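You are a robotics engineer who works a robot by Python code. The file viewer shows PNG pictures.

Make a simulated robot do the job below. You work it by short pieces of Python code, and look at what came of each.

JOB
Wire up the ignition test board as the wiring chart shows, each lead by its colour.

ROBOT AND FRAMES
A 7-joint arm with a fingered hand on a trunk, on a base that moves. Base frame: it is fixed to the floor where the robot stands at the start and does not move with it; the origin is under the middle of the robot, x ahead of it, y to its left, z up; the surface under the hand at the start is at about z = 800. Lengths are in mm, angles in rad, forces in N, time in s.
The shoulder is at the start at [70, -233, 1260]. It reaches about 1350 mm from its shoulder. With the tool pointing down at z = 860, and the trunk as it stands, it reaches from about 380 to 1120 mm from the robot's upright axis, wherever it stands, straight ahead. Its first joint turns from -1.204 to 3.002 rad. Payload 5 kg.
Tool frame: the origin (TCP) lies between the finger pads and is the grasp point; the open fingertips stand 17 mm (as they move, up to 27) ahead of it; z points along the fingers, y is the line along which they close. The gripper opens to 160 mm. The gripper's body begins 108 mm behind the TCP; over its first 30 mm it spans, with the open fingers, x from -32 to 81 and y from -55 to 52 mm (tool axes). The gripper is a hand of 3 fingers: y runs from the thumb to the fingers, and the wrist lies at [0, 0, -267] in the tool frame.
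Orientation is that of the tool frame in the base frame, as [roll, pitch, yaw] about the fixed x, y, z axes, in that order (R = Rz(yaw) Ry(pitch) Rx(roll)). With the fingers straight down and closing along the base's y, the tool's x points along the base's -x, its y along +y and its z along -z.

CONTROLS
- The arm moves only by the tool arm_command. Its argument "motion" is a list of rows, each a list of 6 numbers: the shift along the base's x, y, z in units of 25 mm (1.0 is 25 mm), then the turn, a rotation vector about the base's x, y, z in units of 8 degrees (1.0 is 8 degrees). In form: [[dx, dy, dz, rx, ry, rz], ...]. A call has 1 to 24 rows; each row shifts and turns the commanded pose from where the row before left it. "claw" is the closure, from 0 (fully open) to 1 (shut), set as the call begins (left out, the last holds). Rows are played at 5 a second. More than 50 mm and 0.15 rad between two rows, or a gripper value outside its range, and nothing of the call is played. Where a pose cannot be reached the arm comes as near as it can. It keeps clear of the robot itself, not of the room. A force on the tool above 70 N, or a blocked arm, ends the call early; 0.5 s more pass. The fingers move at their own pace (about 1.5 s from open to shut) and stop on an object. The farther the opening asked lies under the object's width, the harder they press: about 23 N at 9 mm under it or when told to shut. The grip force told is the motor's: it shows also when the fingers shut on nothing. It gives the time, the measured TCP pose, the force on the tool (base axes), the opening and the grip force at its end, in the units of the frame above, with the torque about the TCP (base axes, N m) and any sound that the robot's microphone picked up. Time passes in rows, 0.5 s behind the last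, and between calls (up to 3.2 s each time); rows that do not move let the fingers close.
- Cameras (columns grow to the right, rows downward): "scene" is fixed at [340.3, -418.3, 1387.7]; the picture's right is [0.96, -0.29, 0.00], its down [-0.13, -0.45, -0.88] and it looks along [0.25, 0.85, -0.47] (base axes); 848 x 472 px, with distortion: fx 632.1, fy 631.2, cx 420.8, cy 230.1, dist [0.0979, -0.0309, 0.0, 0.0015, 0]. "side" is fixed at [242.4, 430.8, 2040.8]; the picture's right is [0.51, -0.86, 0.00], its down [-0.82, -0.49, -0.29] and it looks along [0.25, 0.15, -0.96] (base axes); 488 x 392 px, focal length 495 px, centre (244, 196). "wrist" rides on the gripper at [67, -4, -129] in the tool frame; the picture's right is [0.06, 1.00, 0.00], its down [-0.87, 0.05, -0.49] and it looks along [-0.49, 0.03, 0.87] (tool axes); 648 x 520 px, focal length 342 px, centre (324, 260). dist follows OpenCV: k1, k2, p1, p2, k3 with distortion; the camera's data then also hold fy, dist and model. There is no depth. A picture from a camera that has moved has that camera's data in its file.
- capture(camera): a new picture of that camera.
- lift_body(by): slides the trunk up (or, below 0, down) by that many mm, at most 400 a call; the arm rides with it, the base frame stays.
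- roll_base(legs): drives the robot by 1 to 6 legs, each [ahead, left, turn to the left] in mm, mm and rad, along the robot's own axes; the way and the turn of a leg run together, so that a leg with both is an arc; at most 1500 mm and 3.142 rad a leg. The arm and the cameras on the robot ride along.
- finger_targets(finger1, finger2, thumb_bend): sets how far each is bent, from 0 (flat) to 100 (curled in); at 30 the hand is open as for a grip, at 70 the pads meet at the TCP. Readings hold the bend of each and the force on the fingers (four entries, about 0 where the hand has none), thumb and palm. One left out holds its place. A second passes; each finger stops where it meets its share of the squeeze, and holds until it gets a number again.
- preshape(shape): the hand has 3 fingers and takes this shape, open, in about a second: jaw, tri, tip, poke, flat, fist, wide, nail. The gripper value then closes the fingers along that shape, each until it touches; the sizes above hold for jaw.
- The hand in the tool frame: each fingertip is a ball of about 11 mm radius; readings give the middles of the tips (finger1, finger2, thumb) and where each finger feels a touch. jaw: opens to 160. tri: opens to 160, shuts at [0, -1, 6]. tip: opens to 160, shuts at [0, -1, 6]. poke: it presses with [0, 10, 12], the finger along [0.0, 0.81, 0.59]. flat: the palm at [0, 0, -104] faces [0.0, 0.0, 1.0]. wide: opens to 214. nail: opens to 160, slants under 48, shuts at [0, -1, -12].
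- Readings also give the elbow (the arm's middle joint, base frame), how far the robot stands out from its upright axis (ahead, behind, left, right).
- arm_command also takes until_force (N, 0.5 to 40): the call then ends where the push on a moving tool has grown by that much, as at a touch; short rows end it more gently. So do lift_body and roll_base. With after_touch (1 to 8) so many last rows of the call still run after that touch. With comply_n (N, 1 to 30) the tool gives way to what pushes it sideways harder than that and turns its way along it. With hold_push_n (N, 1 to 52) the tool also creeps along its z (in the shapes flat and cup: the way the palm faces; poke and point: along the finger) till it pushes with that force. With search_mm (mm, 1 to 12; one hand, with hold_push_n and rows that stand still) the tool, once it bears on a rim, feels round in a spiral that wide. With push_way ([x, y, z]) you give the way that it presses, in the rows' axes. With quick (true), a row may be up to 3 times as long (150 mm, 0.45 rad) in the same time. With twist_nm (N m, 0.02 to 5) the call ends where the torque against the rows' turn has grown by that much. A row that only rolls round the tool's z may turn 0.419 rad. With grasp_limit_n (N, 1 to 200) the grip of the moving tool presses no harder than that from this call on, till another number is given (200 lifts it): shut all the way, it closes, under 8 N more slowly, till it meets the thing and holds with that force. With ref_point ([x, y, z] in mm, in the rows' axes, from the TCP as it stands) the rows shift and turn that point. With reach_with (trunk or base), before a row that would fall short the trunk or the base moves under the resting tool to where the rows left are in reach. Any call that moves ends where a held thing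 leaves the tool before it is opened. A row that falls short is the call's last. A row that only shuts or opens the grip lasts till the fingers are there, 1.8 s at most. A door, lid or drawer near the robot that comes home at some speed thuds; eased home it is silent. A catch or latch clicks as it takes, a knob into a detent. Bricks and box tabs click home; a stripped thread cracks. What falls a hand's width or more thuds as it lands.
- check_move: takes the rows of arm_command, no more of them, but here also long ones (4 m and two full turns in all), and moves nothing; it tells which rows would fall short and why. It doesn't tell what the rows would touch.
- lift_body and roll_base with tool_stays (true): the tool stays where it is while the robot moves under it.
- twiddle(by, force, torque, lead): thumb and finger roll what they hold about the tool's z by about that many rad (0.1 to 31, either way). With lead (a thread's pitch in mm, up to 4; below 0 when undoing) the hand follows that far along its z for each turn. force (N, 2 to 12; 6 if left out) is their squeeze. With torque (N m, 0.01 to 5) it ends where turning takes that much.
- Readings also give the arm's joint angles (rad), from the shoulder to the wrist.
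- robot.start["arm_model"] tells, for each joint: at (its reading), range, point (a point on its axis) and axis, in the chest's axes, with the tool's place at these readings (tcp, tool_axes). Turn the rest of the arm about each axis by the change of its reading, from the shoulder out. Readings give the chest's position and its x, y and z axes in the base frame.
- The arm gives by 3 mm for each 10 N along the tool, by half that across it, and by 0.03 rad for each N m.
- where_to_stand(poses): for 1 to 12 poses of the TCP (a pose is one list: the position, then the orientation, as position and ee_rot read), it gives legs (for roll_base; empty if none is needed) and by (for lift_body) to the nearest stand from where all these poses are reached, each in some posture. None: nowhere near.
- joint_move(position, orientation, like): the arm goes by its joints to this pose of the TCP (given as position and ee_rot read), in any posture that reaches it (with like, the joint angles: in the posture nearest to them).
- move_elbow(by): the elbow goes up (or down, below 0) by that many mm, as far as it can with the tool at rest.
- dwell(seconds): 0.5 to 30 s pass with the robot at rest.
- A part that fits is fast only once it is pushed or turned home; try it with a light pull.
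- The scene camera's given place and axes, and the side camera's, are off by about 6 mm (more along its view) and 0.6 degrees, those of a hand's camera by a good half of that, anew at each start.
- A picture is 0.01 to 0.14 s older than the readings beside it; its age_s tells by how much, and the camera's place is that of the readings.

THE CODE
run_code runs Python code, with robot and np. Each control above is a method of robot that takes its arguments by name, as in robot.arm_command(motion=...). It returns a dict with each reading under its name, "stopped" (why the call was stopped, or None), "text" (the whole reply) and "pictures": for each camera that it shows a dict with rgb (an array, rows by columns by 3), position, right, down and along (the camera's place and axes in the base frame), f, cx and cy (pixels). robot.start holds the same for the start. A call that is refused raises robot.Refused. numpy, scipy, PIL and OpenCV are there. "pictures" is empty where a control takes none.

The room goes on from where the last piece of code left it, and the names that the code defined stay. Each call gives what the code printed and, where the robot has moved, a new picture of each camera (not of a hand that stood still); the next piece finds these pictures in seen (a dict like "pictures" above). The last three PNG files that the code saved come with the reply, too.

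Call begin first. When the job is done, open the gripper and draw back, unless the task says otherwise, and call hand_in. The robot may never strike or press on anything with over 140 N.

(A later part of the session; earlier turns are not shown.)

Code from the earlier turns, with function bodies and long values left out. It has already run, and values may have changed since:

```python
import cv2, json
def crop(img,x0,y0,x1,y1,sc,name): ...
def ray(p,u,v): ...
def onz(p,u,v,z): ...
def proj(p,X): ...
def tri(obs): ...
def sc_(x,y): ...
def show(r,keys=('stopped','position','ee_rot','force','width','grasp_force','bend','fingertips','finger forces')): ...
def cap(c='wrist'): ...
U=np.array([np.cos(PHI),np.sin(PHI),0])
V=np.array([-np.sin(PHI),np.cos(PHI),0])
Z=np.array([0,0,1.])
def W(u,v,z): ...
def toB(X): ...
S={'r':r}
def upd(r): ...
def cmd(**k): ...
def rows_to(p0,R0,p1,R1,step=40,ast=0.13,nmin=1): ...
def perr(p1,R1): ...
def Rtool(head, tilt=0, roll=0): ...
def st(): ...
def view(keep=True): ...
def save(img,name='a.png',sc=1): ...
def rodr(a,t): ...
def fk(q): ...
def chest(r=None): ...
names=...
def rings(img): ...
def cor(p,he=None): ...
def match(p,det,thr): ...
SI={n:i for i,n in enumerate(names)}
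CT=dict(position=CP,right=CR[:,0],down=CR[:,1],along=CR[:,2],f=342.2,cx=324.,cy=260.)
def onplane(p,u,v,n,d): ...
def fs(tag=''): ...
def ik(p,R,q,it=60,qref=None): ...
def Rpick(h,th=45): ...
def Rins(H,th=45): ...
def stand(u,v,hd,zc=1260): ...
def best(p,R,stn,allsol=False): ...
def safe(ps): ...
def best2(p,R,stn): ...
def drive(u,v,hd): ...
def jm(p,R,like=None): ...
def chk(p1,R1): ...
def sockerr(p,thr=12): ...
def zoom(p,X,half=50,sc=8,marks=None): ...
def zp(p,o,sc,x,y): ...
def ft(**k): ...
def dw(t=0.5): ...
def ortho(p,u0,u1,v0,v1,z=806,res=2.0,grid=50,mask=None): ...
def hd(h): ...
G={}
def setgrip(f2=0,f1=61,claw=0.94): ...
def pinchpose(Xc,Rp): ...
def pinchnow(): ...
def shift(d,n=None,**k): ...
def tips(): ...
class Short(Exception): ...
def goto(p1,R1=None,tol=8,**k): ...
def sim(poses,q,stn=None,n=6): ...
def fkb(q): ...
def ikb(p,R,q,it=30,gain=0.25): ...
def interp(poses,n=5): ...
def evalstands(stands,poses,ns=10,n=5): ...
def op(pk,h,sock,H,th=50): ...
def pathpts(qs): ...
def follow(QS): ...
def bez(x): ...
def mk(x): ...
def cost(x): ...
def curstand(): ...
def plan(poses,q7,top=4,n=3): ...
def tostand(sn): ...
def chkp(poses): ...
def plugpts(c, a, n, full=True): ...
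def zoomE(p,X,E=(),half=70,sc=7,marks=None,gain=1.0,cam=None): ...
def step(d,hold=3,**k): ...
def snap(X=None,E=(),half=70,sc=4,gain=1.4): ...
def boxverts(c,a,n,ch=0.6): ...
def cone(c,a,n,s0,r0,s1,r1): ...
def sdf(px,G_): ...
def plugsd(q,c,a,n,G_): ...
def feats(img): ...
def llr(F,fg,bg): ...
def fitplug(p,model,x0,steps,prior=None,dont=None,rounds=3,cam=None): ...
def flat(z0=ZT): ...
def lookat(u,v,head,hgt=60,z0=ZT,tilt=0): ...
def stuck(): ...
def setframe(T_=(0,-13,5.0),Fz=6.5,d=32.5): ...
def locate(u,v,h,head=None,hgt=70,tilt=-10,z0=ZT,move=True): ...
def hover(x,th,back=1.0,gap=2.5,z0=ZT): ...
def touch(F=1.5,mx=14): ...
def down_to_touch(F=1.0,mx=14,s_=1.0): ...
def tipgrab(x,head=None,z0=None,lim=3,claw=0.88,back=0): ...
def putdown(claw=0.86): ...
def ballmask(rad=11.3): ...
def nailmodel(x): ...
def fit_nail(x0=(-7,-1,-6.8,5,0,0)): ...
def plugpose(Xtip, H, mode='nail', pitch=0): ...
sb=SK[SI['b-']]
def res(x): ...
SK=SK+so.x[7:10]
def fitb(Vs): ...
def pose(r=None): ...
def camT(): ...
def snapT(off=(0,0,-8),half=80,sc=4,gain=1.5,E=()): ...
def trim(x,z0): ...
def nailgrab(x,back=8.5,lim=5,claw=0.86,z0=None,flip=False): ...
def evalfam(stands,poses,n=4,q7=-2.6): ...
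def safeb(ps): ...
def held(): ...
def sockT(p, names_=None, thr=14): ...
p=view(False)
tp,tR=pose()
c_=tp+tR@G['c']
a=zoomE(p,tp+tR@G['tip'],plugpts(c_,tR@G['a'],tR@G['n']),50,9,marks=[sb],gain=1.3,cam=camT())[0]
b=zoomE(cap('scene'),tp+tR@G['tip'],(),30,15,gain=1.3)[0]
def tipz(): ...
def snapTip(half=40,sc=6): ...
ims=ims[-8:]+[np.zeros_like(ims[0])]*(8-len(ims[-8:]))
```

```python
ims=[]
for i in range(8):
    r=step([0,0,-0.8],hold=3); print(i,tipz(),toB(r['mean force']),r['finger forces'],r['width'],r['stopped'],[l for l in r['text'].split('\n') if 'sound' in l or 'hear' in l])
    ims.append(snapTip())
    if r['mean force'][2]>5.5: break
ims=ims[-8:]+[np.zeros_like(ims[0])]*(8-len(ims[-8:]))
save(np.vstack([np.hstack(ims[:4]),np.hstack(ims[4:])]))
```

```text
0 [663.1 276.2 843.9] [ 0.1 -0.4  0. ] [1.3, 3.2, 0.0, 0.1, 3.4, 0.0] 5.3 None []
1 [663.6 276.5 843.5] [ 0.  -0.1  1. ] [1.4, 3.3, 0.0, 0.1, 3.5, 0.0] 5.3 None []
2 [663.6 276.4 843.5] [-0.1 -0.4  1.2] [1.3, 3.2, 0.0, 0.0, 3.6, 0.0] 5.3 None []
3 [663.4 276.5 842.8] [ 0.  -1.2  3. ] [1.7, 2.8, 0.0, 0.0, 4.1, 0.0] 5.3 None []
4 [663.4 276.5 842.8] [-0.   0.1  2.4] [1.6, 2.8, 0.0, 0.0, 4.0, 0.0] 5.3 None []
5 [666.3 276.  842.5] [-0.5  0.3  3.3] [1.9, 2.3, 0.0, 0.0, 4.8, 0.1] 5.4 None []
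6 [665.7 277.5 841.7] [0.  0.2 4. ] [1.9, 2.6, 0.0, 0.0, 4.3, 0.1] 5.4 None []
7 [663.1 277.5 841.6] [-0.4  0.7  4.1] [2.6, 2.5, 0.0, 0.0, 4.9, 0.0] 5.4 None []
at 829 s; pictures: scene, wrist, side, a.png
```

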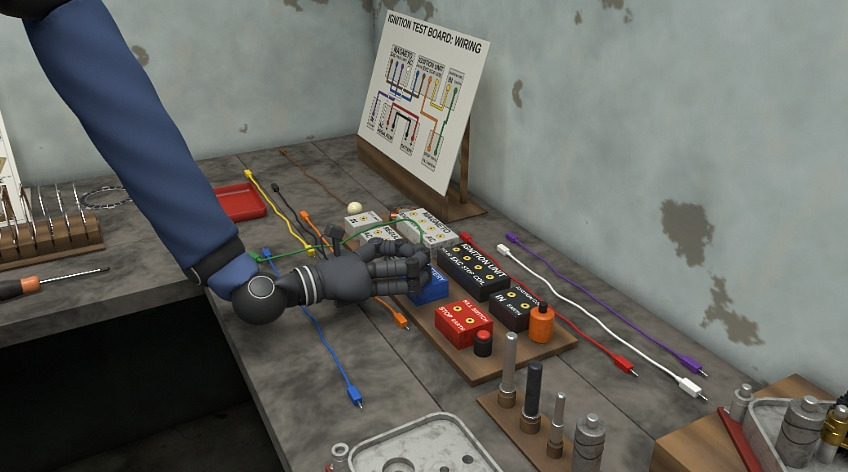

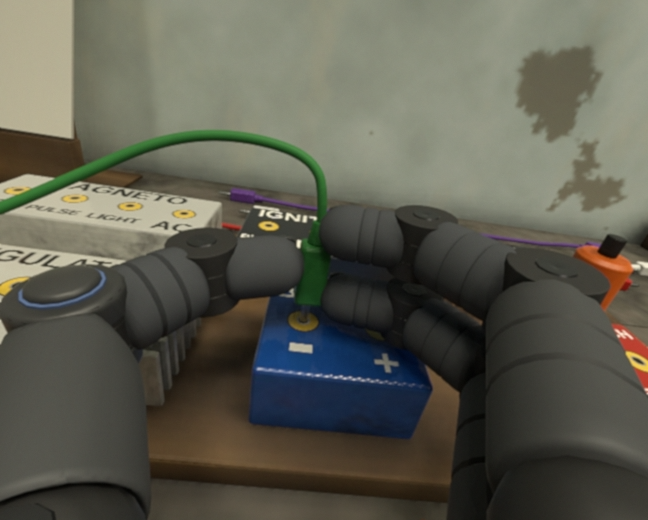

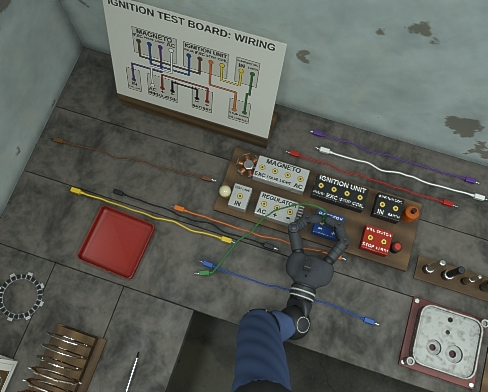

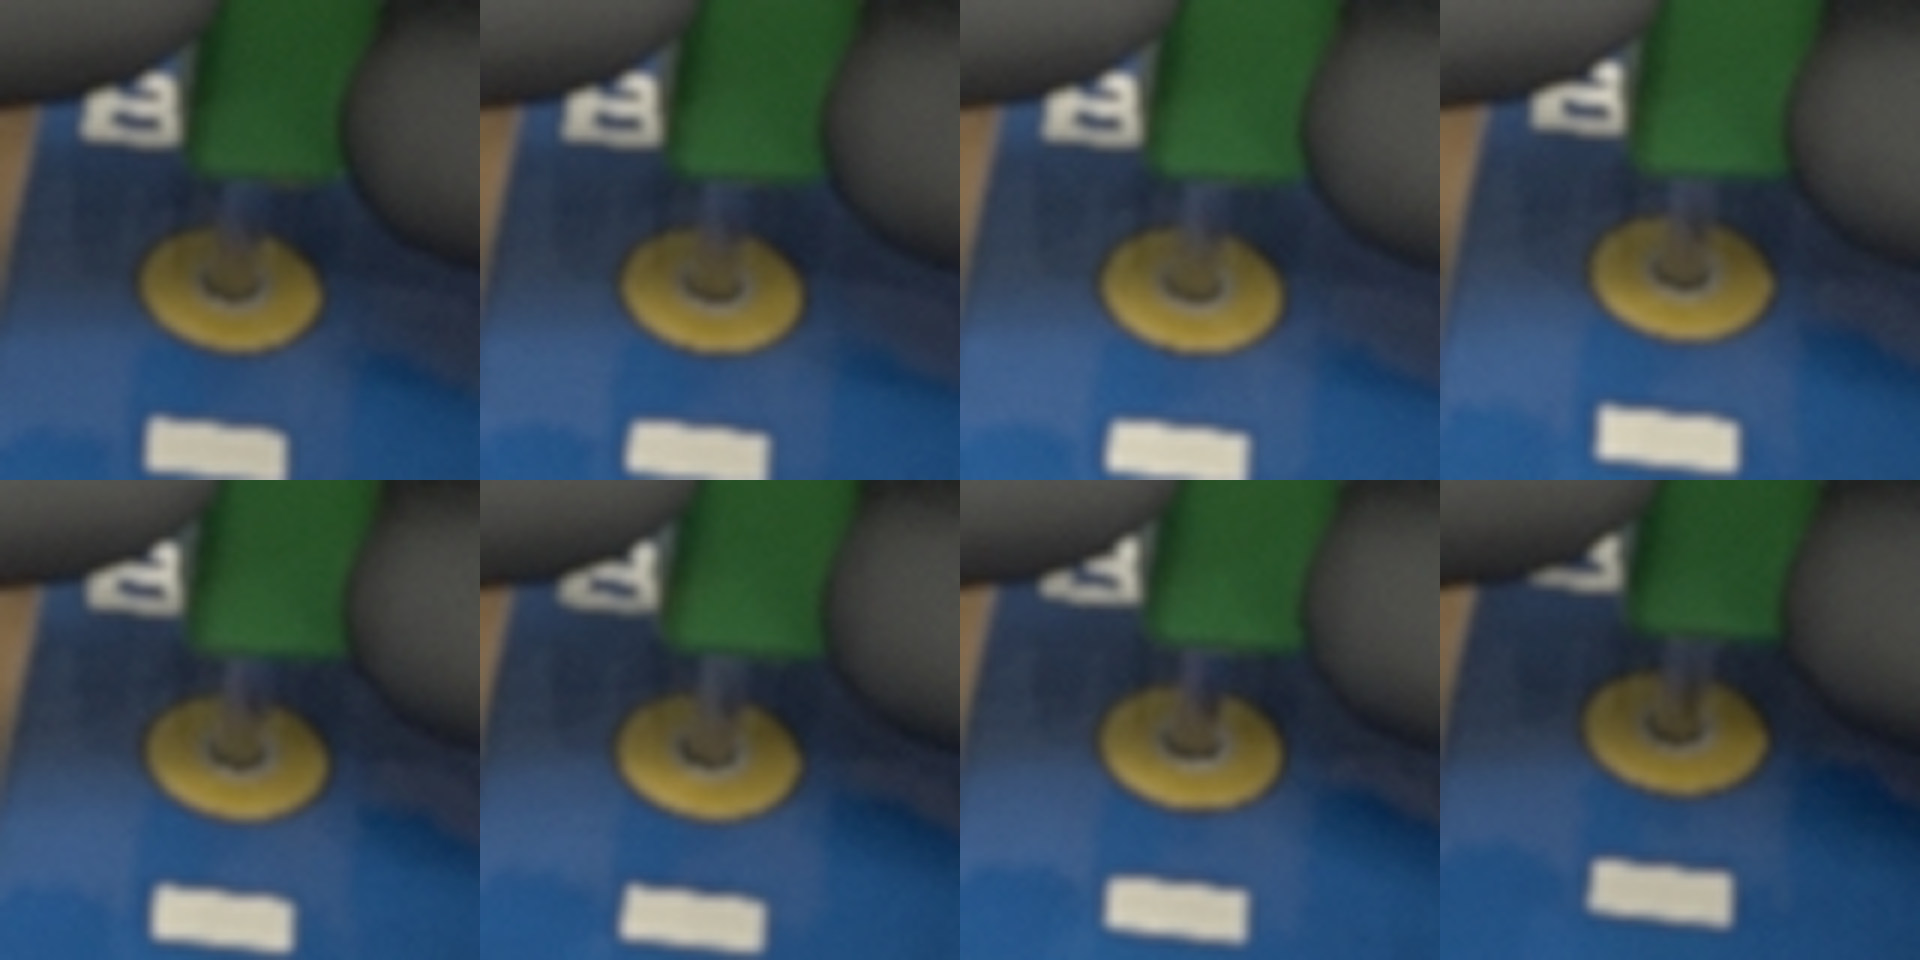

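```python
def rep(i=''):
    r=S['r'];print(i,tipz(),toB(r['mean force']),r['finger forces'],r['width'],r['stopped'],[l for l in r['text'].split('\n') if 'sound' in l or 'hear' in l])
def snapTip(half=55,sc=4): return zoomE(view(False),G['tip']+G['a']*-14,(),half,sc,gain=1.3,cam=CT)[0]
ims=[snapTip()]
step(-U*2.0); rep('back'); ims.append(snapTip())
cmd(motion=[[0]*6]*6,claw=1.0,grasp_limit_n=10); rep('grip'); ims.append(snapTip())
for i in range(7):
    r=step([0,0,-0.8],hold=3); rep(i); ims.append(snapTip())
    if r['mean force'][2]>9: break
ims=ims+[np.zeros_like(ims[0])]*(10-len(ims))
save(np.vstack([np.hstack(ims[:5]),np.hstack(ims[5:])]))
```

```text
back [662.2 276.  839. ] [ 0.4 -0.3  3.9] [2.6, 2.4, 0.1, 0.0, 3.9, 0.0] 5.6 None []
grip [662.1 276.2 838.9] [0.3 0.4 3.5] [6.1, 4.5, 0.1, 0.0, 9.8, 0.0] 3.9 None []
0 [661.8 276.4 838.8] [0.8 0.7 4. ] [6.0, 4.8, 0.1, 0.1, 9.5, 0.1] 3.6 None []
1 [662.  277.6 838. ] [1.1 0.2 3. ] [6.1, 4.9, 0.0, 0.0, 9.4, 0.0] 3.5 None []
2 [661.1 277.  837.1] [0.3 1.  4. ] [6.3, 4.3, 0.1, 0.0, 10.0, 0.0] 3.5 None []
3 [661.3 276.9 837. ] [-0.5  1.5  6.1] [6.6, 4.2, 0.0, 0.0, 10.5, 0.0] 3.5 None []
4 [661.3 276.9 836.7] [-0.8  1.5  8. ] [7.5, 4.1, 0.0, 0.1, 10.6, 0.0] 3.5 None []
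5 [662.4 277.1 835.4] [-1.1  1.3 10.5] [8.0, 4.2, 0.1, 0.0, 10.9, 0.1] 3.5 None []
at 837 s; pictures: scene, wrist, side
```

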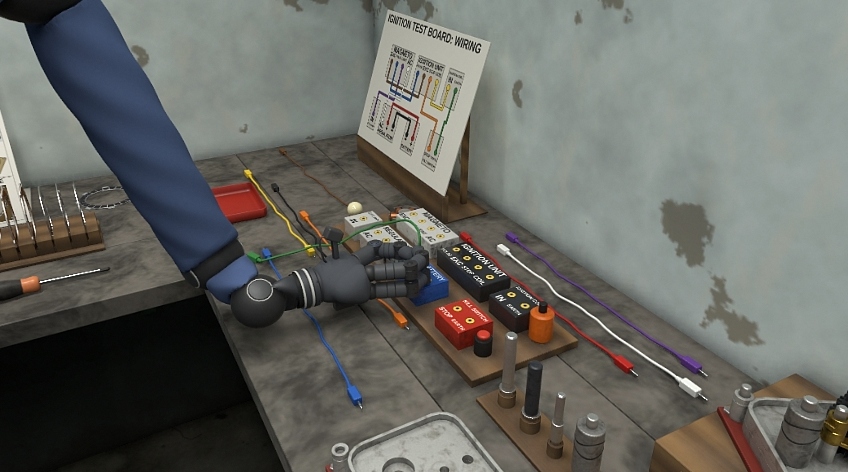

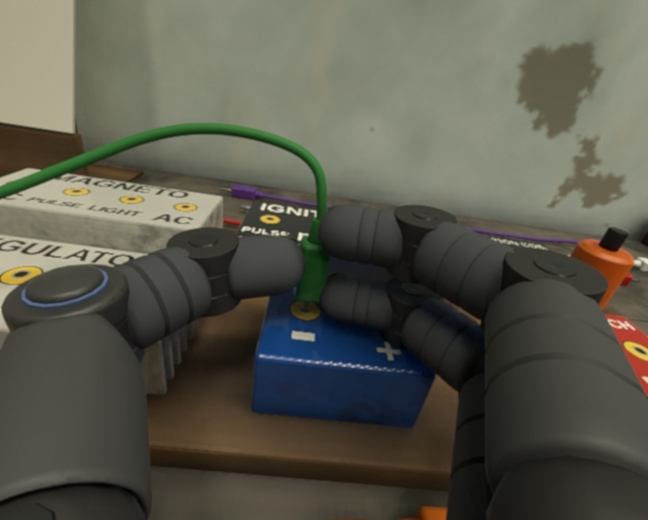

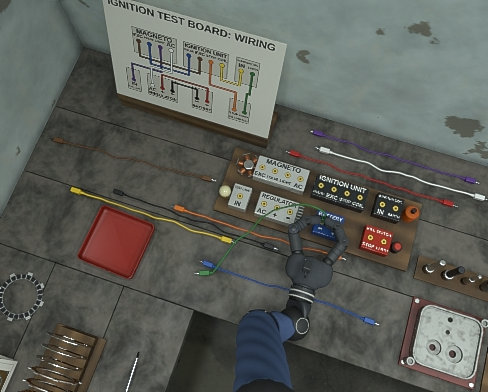

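```python
print(S['r'].get('touch'))
ims=ims[:9:2]
step([0,0,2.5]); rep('ease'); ims.append(snapTip())
cmd(motion=[[0]*6]*6,claw=0.86); rep('open'); ims.append(snapTip())
dw(2); ims.append(snapTip())
shift(-U*25,n=4); ims.append(snapTip()); shift(-U*30+Z*15,n=4); ims.append(snapTip())
save(np.vstack([np.hstack(ims[:5]),np.hstack(ims[5:])]))
```

```text
[[12.1, 3.2, -5.0], [-14.1, 4.1, -12.2], [-2.8, -7.3, -8.6]]
ease [662.2 277.1 835.5] [-1.2  1.7  4.3] [7.5, 4.1, 0.0, 0.0, 11.0, 0.0] 3.5 None []
open [662.9 277.2 835.9] [-0.4  0.   0. ] [0.0, 0.0, 0.0, 0.1, 0.0, 0.0] 21.9 None []
at 845 s; pictures: scene, wrist, side
```

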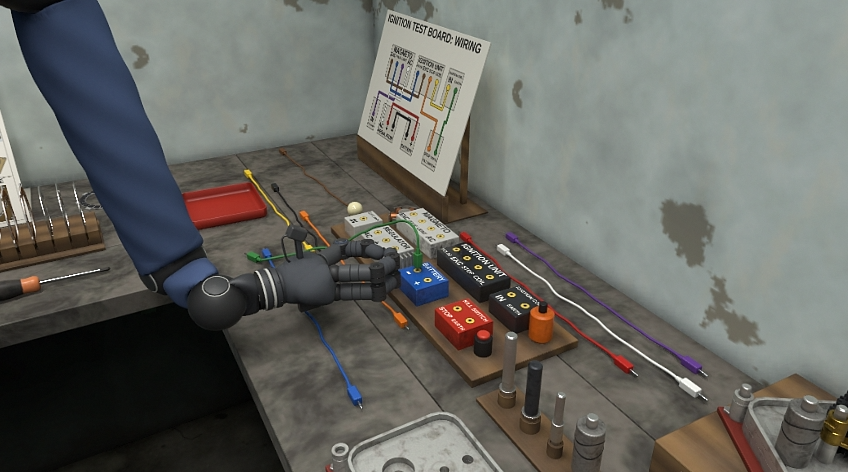

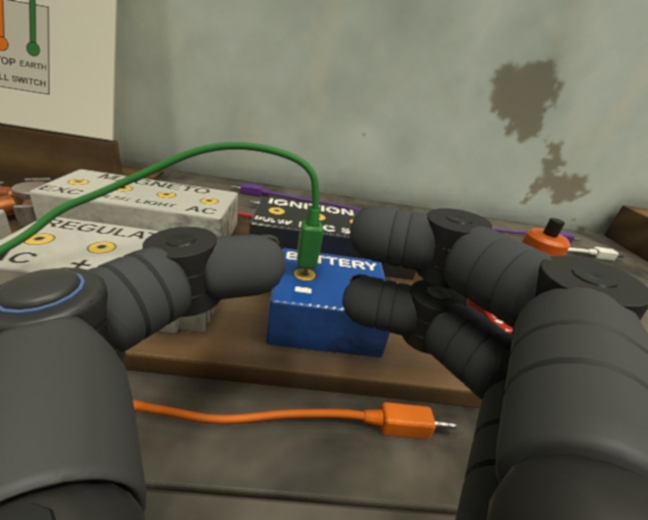

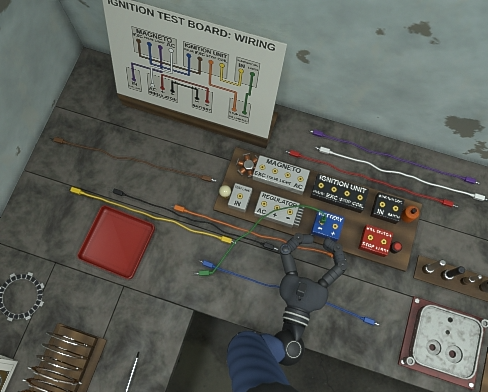

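```python
def standmodel(i):
    def m(x):  # x: du,dv,depth,yaw,tilt_u,tilt_v
        a=-(Z+U*np.radians(x[4])+V*np.radians(x[5]));a/=np.linalg.norm(a);n=hd(x[3]);n=n-a*(n@a);n/=np.linalg.norm(n)
        return SK[i]+W(x[0],x[1],0)-a*(26.5-x[2]),a,n
    return m
def fit_stand(i,p=None,depth=6.5,yaw=0):
    p=p or view(False);q=cor(p);m=standmodel(i);o=[]
    pr=lambda x:(x[0]/0.7)**2+(x[1]/0.7)**2+(x[4]/3)**2+(x[5]/3)**2
    for y0 in (yaw-25,yaw,yaw+25):
        x,qi,qo=fitplug(p,m,[0,0,depth,y0,0,0],[.5,.5,1,8,2,2],prior=pr,dont=ballmask(),rounds=3,cam=q);o.append((qi-qo,x));print(x,round(qi,2),round(qo,2))
    x=max(o,key=lambda t:t[0])[1]
    return x,zoomE(p,m(x)[0],plugpts(*m(x)),45,9,gain=1.4,cam=q)[0]
ib=SI['b-']
xs,im1=fit_stand(ib)
goto(W(560,277,960),Rtool(0,30),ast=0.12); goto(W(600,277,975),Rtool(-45,0))
upd(robot.preshape(shape='tip')); cmd(motion=[[0]*6]*8,claw=0.78); fs()
plan([(W(661,277,880),Rtool(-45,0)),(W(752,111,870),Rtool(-90,0))],-0.3)
goto(W(661,277,975),Rtool(-45,0)); st()
p=view(False); im2=zoomE(p,standmodel(ib)(xs)[0],plugpts(*standmodel(ib)(xs)),45,9,gain=1.4)[0]
save(np.hstack([im1,im2]))
```

```text
[ 0.  -0.3  6.   5.1 -0.4  0.4] 0.99 0.0
[ 0.3 -0.4  6.3  2.3  0.1  0.5] 1.0 0.0
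[ 0.3 -0.4  6.5  2.1  0.7  0.5] 1.0 0.0
 [61.0, 61.0, 61.0] [[14.8, 27.0, 5.6], [-15.2, 27.5, 6.0], [0.4, -28.6, 4.7]] [0.0, 0.0, 0.0, 0.0, 0.0, 0.0] 34.7 0.1
now 0.43; [([-440, -30, 100, 1280], 0.52), ([-340, -230, 100, 1280], 0.55), ([-340, -130, 90, 1280], 0.55), ([-440, -130, 100, 1180], 0.49)]
pose error (np.float64(4.870727557303172), np.float64(0.14012663304923417))
tcpB [664.3 278.4 971.7] zB [0.0, -0.0, -1.0] xB [0.71, -0.71, 0.0] F [-1.0, 0.0, -0.7] w 34.7 g 0.1 q [0.068, 2.246, -1.491, 1.164, -0.271, 1.061, -0.796] elb [ 192.1  169.5 1456.4] None
at 855 s; pictures: scene, wrist, side, a.png
```

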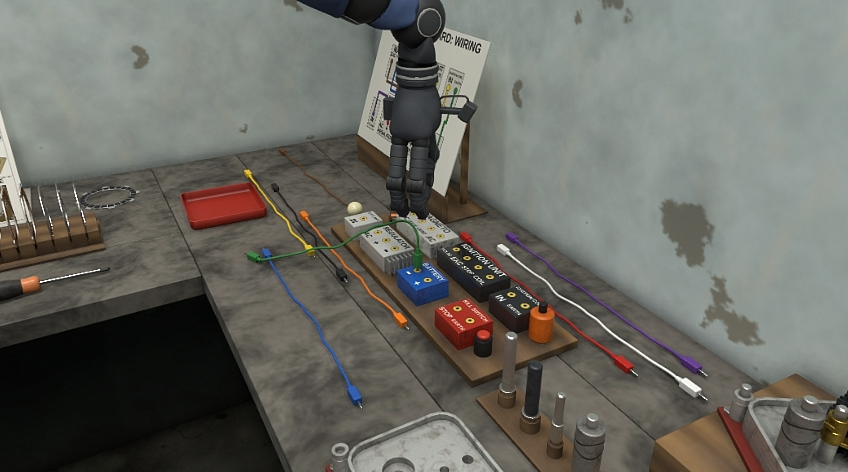

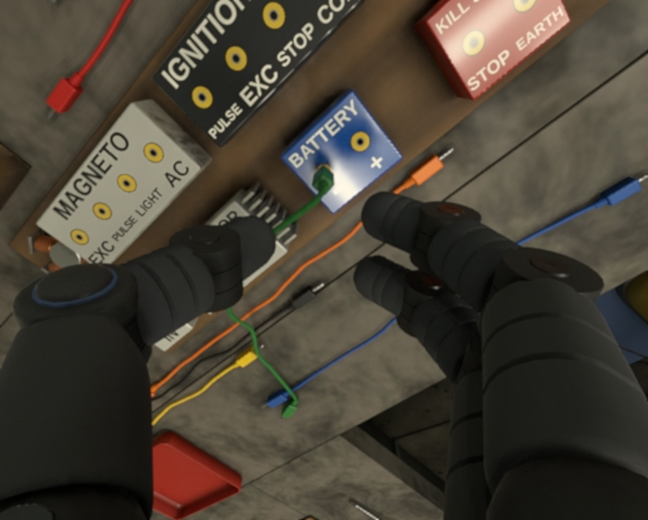

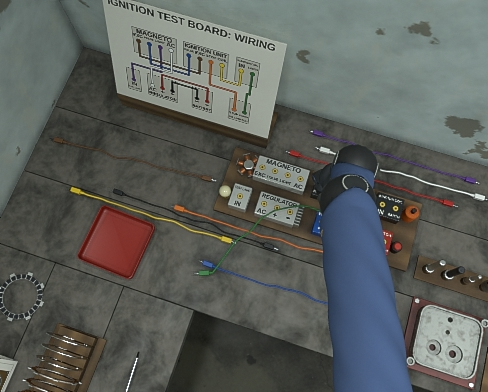

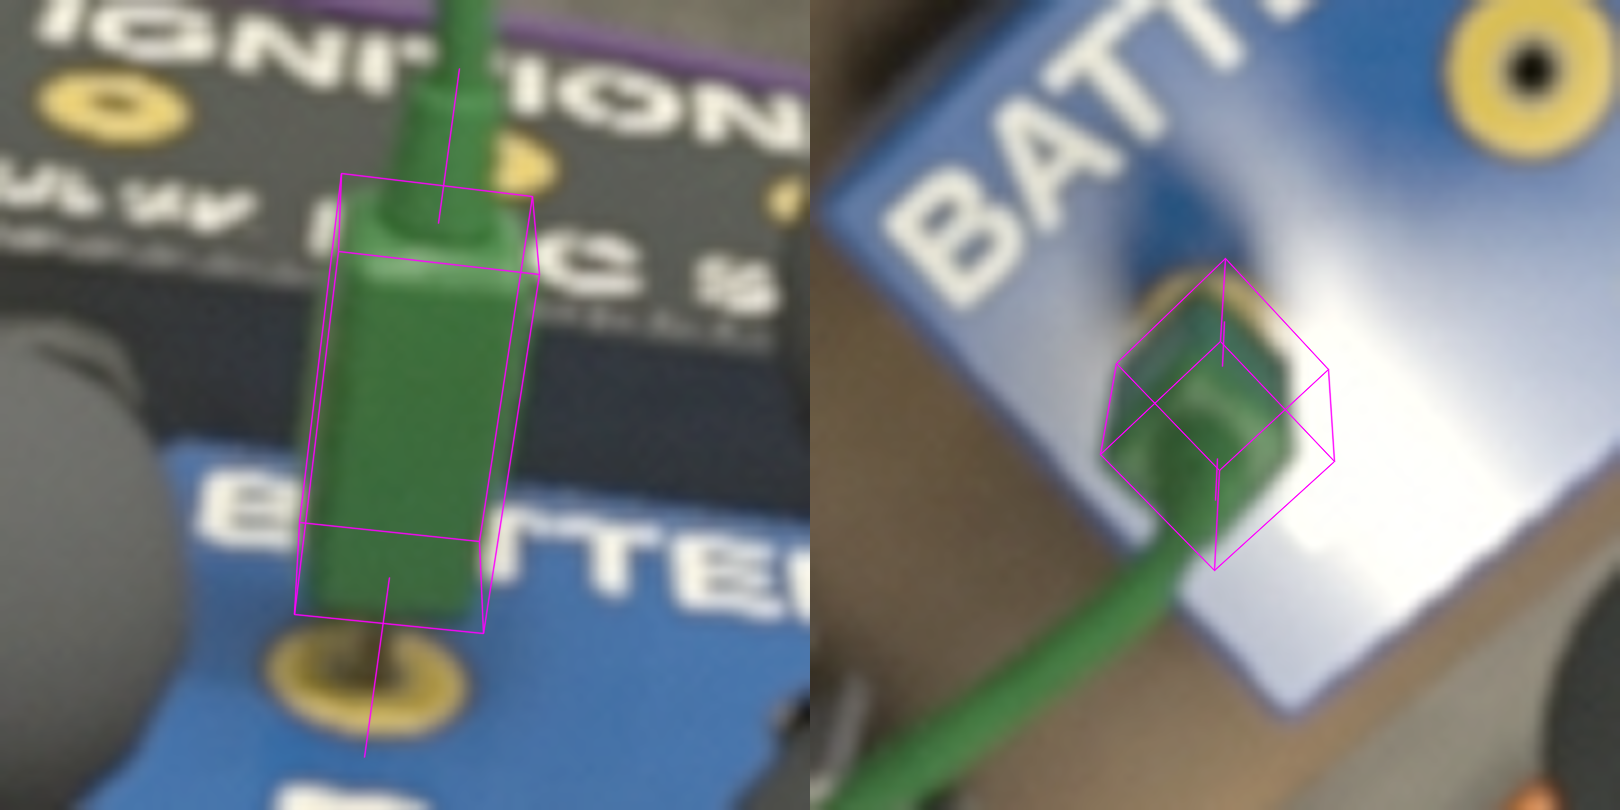

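```python
def rings(img):
    hsv=cv2.cvtColor(img,cv2.COLOR_RGB2HSV)
    m=((hsv[...,0]>=17)&(hsv[...,0]<=34)&(hsv[...,1]>90)&(hsv[...,2]>70)).astype(np.uint8)
    cs,hi=cv2.findContours(m,cv2.RETR_EXTERNAL,cv2.CHAIN_APPROX_NONE);out=[]
    for c_ in cs:
        if len(c_)<14: continue
        A=cv2.contourArea(c_)
        if A<35 or A>4000: continue
        (x,y),(a,b),an=cv2.fitEllipse(c_)
        if abs(np.pi*a*b/4/A-1)>0.07 or min(a,b)/max(a,b)<0.35: continue
        if x-max(a,b)/2<1 or y-max(a,b)/2<1 or x+max(a,b)/2>img.shape[1]-2 or y+max(a,b)/2>img.shape[0]-2: continue
        mm=np.zeros(m.shape,np.uint8);cv2.drawContours(mm,[c_],-1,1,-1);ys,xs_=np.nonzero(mm)
        if hsv[int(round(ys.mean())),int(round(xs_.mean())),2]>0.93*np.median(hsv[ys,xs_,2]) and A>120: continue
        out.append((xs_.mean(),ys.mean(),max(a,b)))
    return np.array(out).reshape(-1,3)
def sockT(p,thr=9):
    q=camT();det=rings(p['rgb']);ob=match(q,det,thr);o=[]
    for i,u,v in ob:
        d=(SK[i]-q['position'])@q['along'];sz=det[np.argmin(np.hypot(det[:,0]-u,det[:,1]-v)),2]*d/342
        if 11<sz<17.5: o.append((i,onz(q,u,v,SK[i][2])-SK[i],1/(np.linalg.norm(SK[i]-q['position'])/100)**4))
    if not o: return np.zeros(3),[]
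    e=np.array([t[1] for t in o]);w=np.array([t[2] for t in o]);med=np.median(e,0);w=w*(np.linalg.norm(e-med,axis=1)<1.5)+1e-9
    return (e*w[:,None]).sum(0)/w.sum(),[names[t[0]] for t in o]
R=Rtool(-45+xs[3],0); zc=SK[ib][2]+26.5-xs[2]+12.5-6.5+6
tgt=np.r_[SK[ib][:2],zc]-R[:,1]*4.8
ims=[]
for dz in (55,25):
    goto(tgt+Z*dz,R,step=12); p=view(False); print(sockT(p),S['r']['force']); ims.append(p['rgb'][120:360,200:440])
e,nm=sockT(p); goto(tgt+e,R,step=8); p=view(False); print(sockT(p),S['r']['force']); ims.append(p['rgb'][120:360,200:440]); st()
save(np.hstack(ims),sc=2.6)
```

```text
(array([-0.2, -1.1,  0. ]), ['mEXC', 'mPULSE', 'mLIGHT', 'mAC', 'iPULSE', 'iEXC', 'b+']) [0.0, 0.3, 0.3]
(array([ 0.1, -0.7,  0. ]), ['mPULSE', 'mLIGHT', 'mAC', 'iPULSE', 'iEXC', 'b+', 'kSTOP']) [0.3, 0.3, 0.7]
(array([-0.2, -0.5,  0. ]), ['mLIGHT', 'mAC', 'iPULSE', 'iEXC', 'b+']) [0.6, 0.4, -0.9]
tcpB [663.5 281.7 879.4] zB [-0.0, -0.0, -1.0] xB [0.74, -0.68, 0.0] F [0.6, 0.4, -0.9] w 34.7 g 0.2 q [0.08, 2.154, -1.503, 1.18, -0.243, 0.96, -0.812] elb [ 220.9  172.  1411.9] None
at 859 s; pictures: scene, wrist, side, a.png
```

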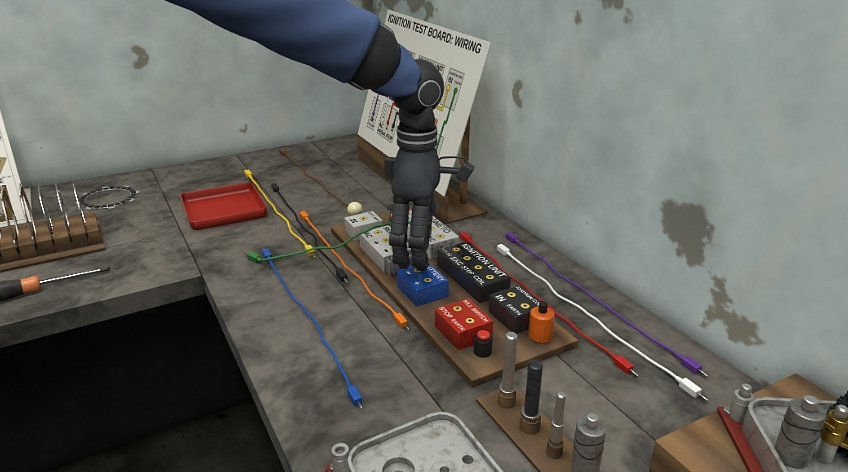

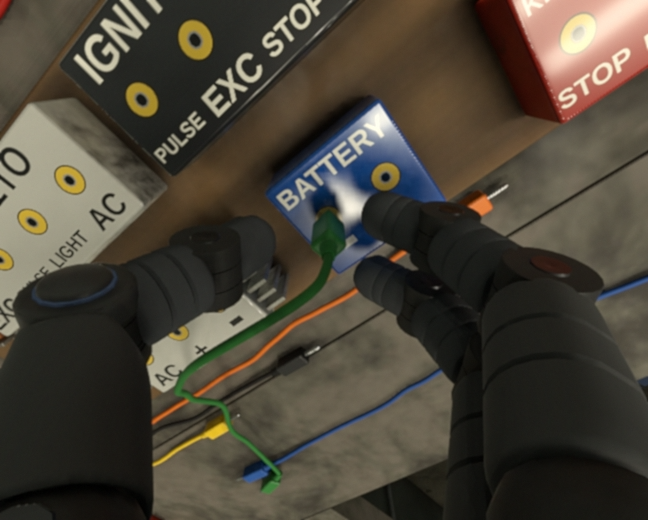

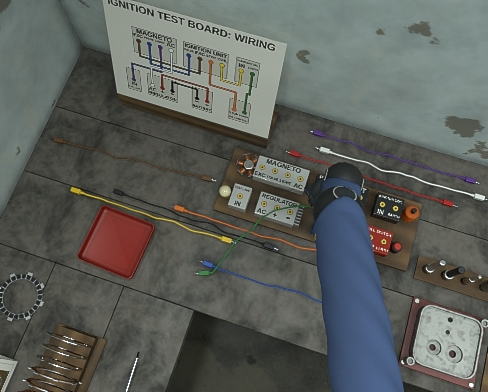

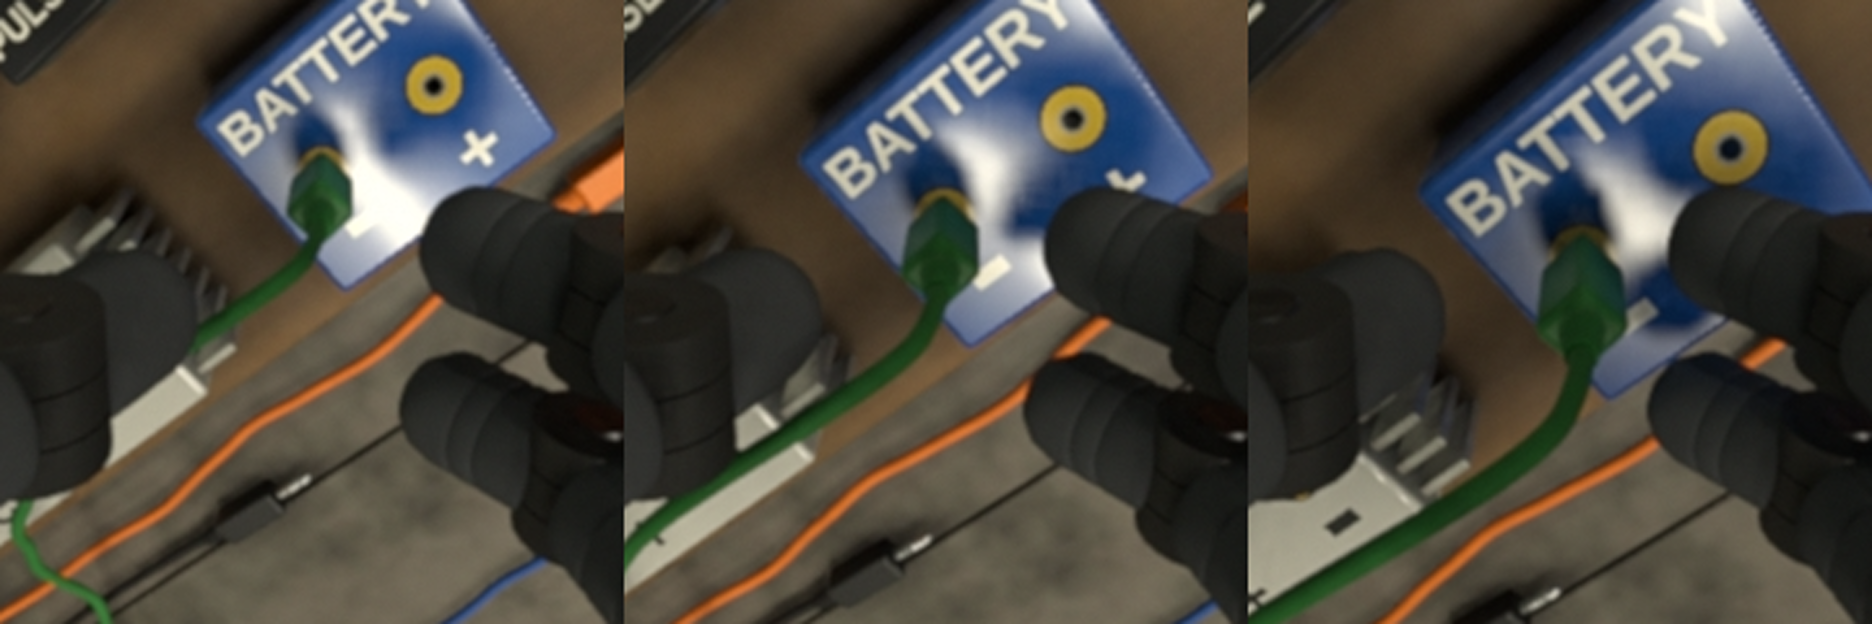

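```python
def crop0(p=None): return (p or view(False))['rgb'][140:340,220:420]
cmd(motion=[[0]*6]*5,claw=0.88)
r=cmd(motion=[[0]*6]*10,claw=1.0,grasp_limit_n=10); fs(); print(r.get('touch'),r['mean force'])
p=view(False); e,nm=sockT(p); tp,tR=pose()
G['tip']=tR.T@(SK[ib]+e-Z*xs[2]-tp); G['a']=tR.T@-Z; print(G['tip'],G['a'],e,nm)
ims=[crop0(p)]
for i in range(4):
    r=step([0,0,3]); rep(i); print(r.get('touch'))
    if i%2: ims.append(crop0())
save(np.hstack(ims),sc=3)
```

```text
[70.0, 71.0, 70.0] [[14.9, 10.6, 5.7], [-15.3, 9.0, 4.7], [-0.2, -11.1, 3.4]] [3.6, 2.6, 0.0, 0.0, 3.0, 0.0] 0.4 9.6
[[7.4, 6.6, 6.1], [-6.0, 9.6, 4.6], [-3.1, -1.2, 4.3]] [0.09, -0.17, 0.14]
[ 1.1  6.1 37.3] [-0. -0.  1.] [ 0.1 -1.3  0. ] ['mLIGHT', 'mAC', 'iPULSE', 'iEXC', 'b+']
0 [661.5 276.8 845.7] [ 0.5  0.6 -0.1] [0.0, 2.2, 0.0, 0.0, 4.0, 0.2] 0.0 None []
[None, [-6.0, 4.9, 5.2], [1.6, 2.1, 5.0]]
1 [660.9 275.2 846.9] [ 1.2  0.6 -1.5] [0.1, 0.1, 0.1, 0.0, 4.5, 0.0] 0.0 None []
[None, None, [-0.2, 1.4, 5.0]]
2 [659.6 275.  852.8] [1.  0.7 1. ] [0.0, 0.0, 0.0, 0.0, 0.1, 0.0] 0.0 None []
None
3 [660.4 278.2 853.4] [ 0.5 -0.1  0.1] [0.1, 0.1, 0.0, 0.0, 0.1, 0.0] 0.0 None []
None
at 870 s; pictures: scene, wrist, side, a.png
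```

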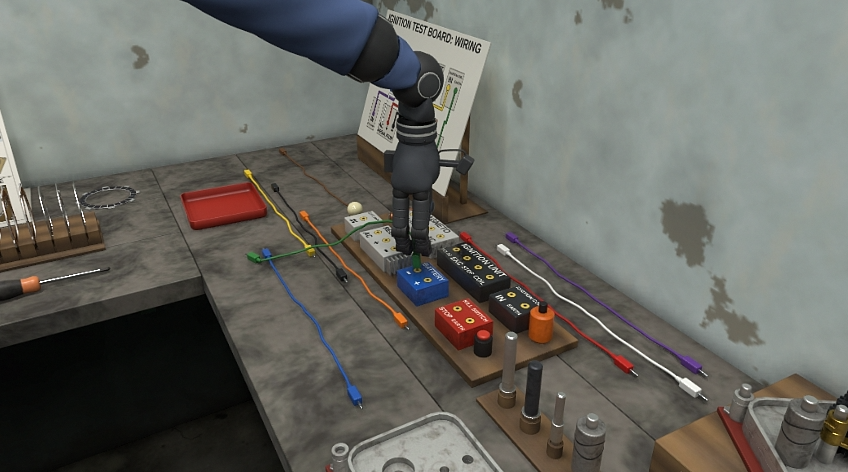

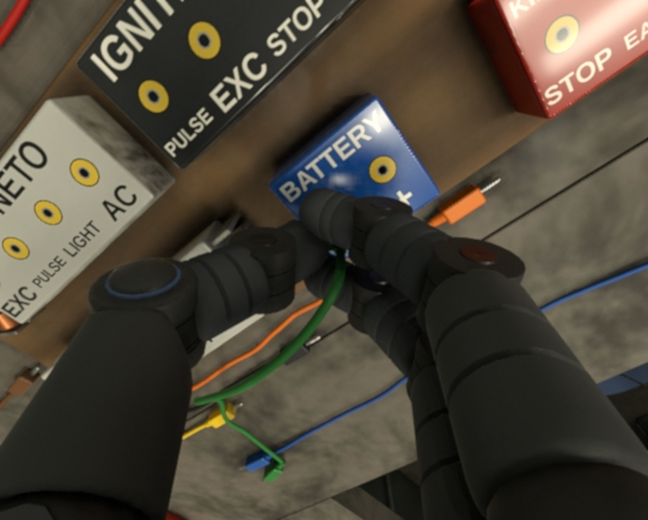

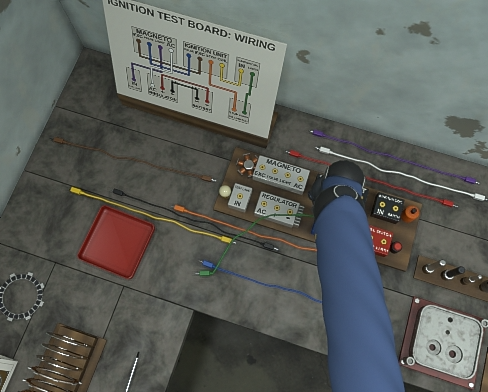

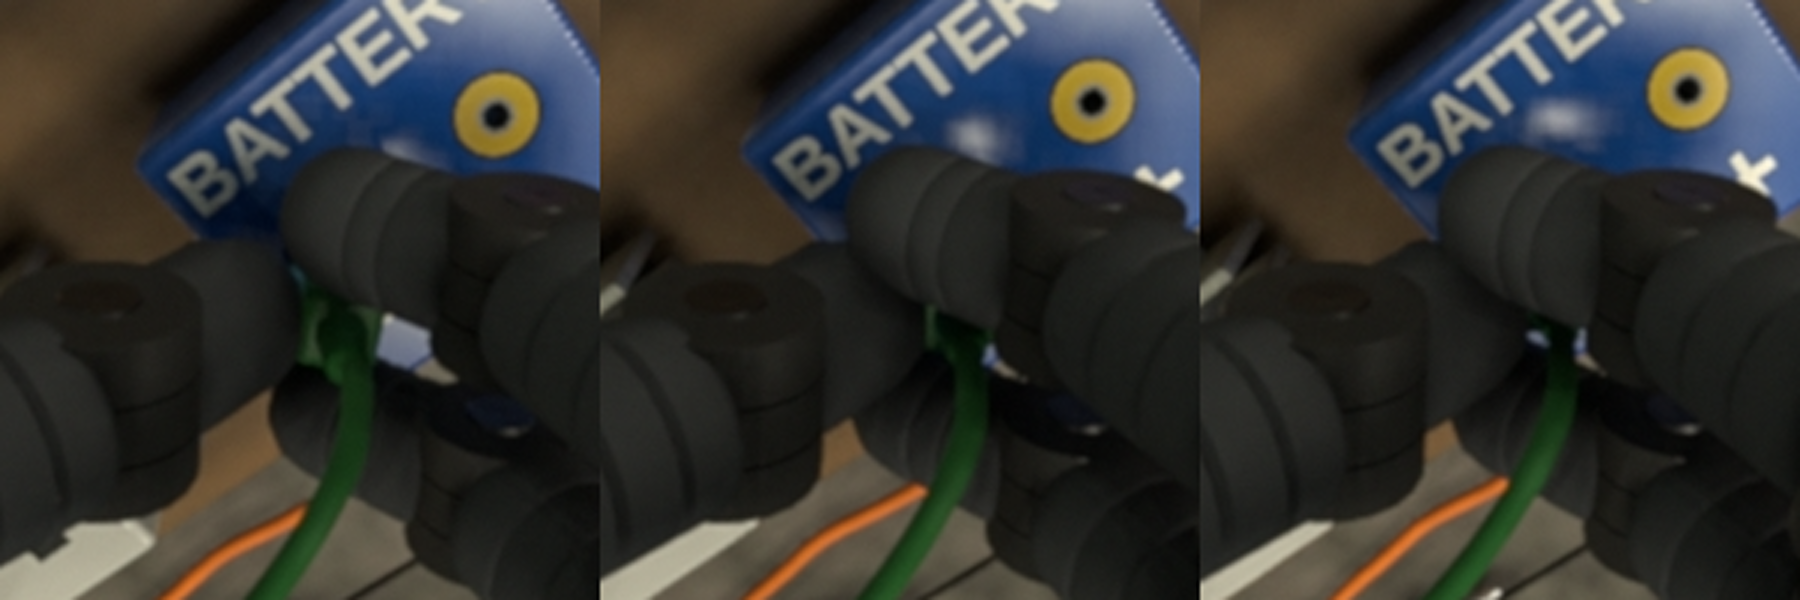

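```python
cmd(motion=[[0]*6]*8,claw=0.78); fs()
ft(finger1=59,finger2=48,thumb_bend=59); dw(); fs()
setframe((0,-14.5,4.5),6.3,31.5)
def Rup(nh): return Rtool(nh+90,0)@G['Rp'].T   # pinch normal (thumb to finger) heads nh
G['pc']=G['c'].copy()
def uppose(X,nh): R=Rup(nh); return X-R@G['pc'],R
print(G['pc'],G['Rp'].round(2).tolist())
goto(*uppose(SK[ib]+Z*50,-135),step=10)
p=view(False); q=camT()
xs,im1=fit_stand(ib,p,yaw=45); save(im1)
```

```text
[61.0, 62.0, 61.0] [[14.8, 28.1, 5.7], [-15.0, 28.9, 6.7], [-0.6, -30.2, 4.3]] [0.0, 0.1, 0.1, 0.0, 0.0, 0.0] 36.1 0.2
 [59.0, 48.0, 59.0] [[14.6, 33.0, 6.1], [-14.9, 54.4, 5.8], [-0.3, -33.8, 4.0]] [0.0, 0.0, 0.0, 0.0, 0.0, 0.0] 52.9 0.1
[ 7.5 -0.7  5.4] [[0.88, 0.48, -0.03], [-0.48, 0.88, -0.05], [0.0, 0.06, 1.0]]
[-0.2  0.5  3.7 46.2 -1.7 -0.9] 1.0 0.0
[-0.2  0.6  3.9 47.2 -2.1 -0.7] 1.0 0.0
[-0.2  0.6  4.  47.  -2.1 -0.6] 1.0 0.0
at 875 s; pictures: scene, wrist, side, a.png
```

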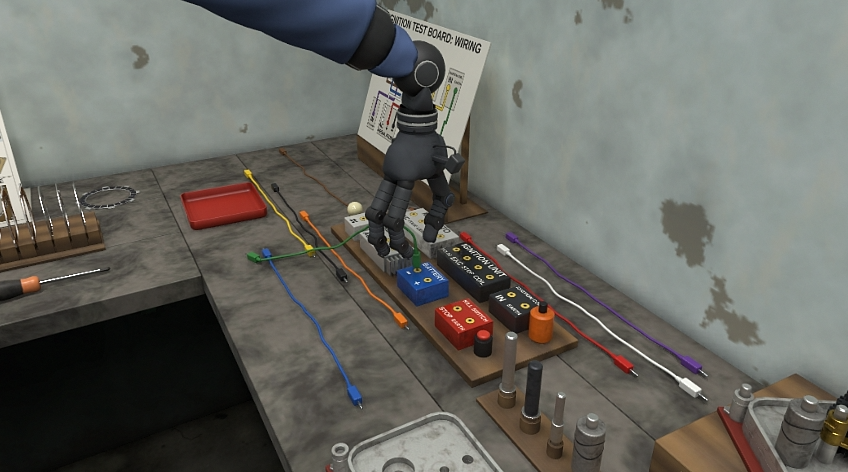

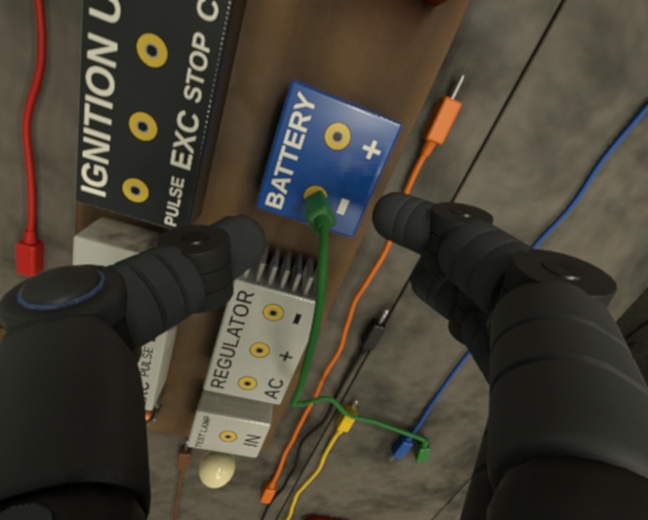

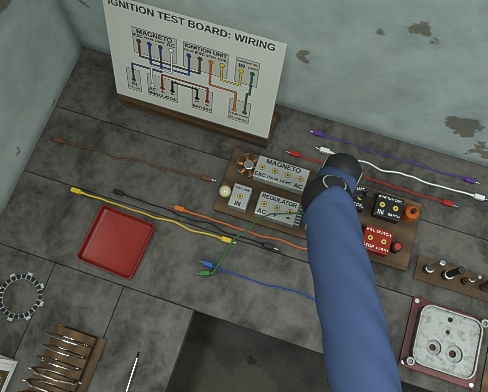

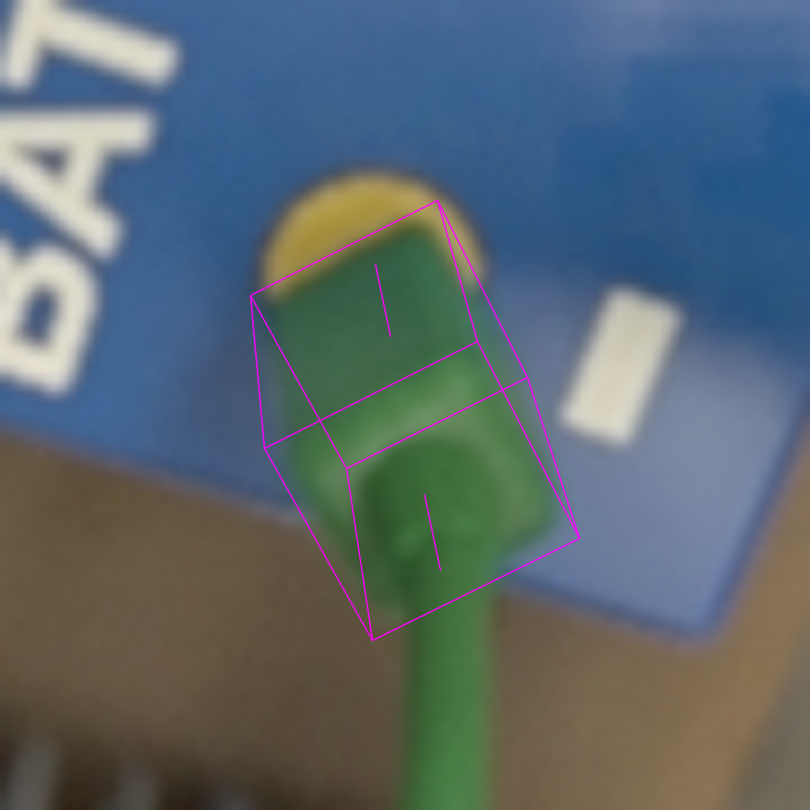

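```python
e,nm=sockT(p); print(e,nm)
Xp=SK[ib]+e+Z*(26.5-5+6)
goto(*uppose(Xp,-133),step=8); cmd(motion=[[0]*6]*1,grasp_limit_n=20); fs(S['r']['shape'])
ims=[crop0()]
ft(finger1=65,thumb_bend=65); fs(); ims.append(crop0())
ft(finger1=70,thumb_bend=70); r=dw(); fs(); print(r.get('touch'),r['mean force']); ims.append(crop0())
ft(finger1=73,thumb_bend=73); r=dw(); fs(); print(r.get('touch'),r['mean force']); ims.append(crop0())
save(np.hstack(ims),sc=2.4)
```

```text
[ 0.3 -0.8  0. ] ['iPULSE', 'iEXC', 'iSTOP', 'lamp', 'rAC', 'r+', 'r-', 'b+']
fingers [59.0, 48.0, 59.0] [[14.6, 33.0, 6.1], [-15.0, 55.4, 5.4], [-0.3, -33.8, 4.0]] [0.1, 0.0, 0.1, 0.0, 0.0, 0.1] 52.9 0.0
 [65.0, 48.0, 65.0] [[15.2, 21.0, 5.5], [-15.0, 55.4, 5.4], [-0.1, -21.5, 4.4]] [0.0, 0.0, 0.1, 0.1, 0.1, 0.1] 30.6 0.1
 [69.0, 48.0, 69.0] [[14.2, 13.2, 7.8], [-15.0, 55.4, 5.4], [-0.7, -10.9, 4.0]] [8.9, 0.1, 0.0, 0.0, 8.9, 0.0] 14.4 9.0
[[10.7, 5.9, 5.7], None, [5.3, -5.0, 6.2]] [0.32, 0.03, 0.19]
 [67.0, 48.0, 72.0] [[15.0, 15.6, 7.5], [-15.0, 55.4, 5.4], [0.4, -8.2, 3.5]] [11.0, 0.0, 0.0, 0.1, 15.5, 0.1] 13.8 12.6
[[10.8, 10.1, 5.6], None, [5.1, -1.3, 5.0]] [5.97, 2.81, -0.21]
at 881 s; pictures: scene, wrist, side, a.png
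```

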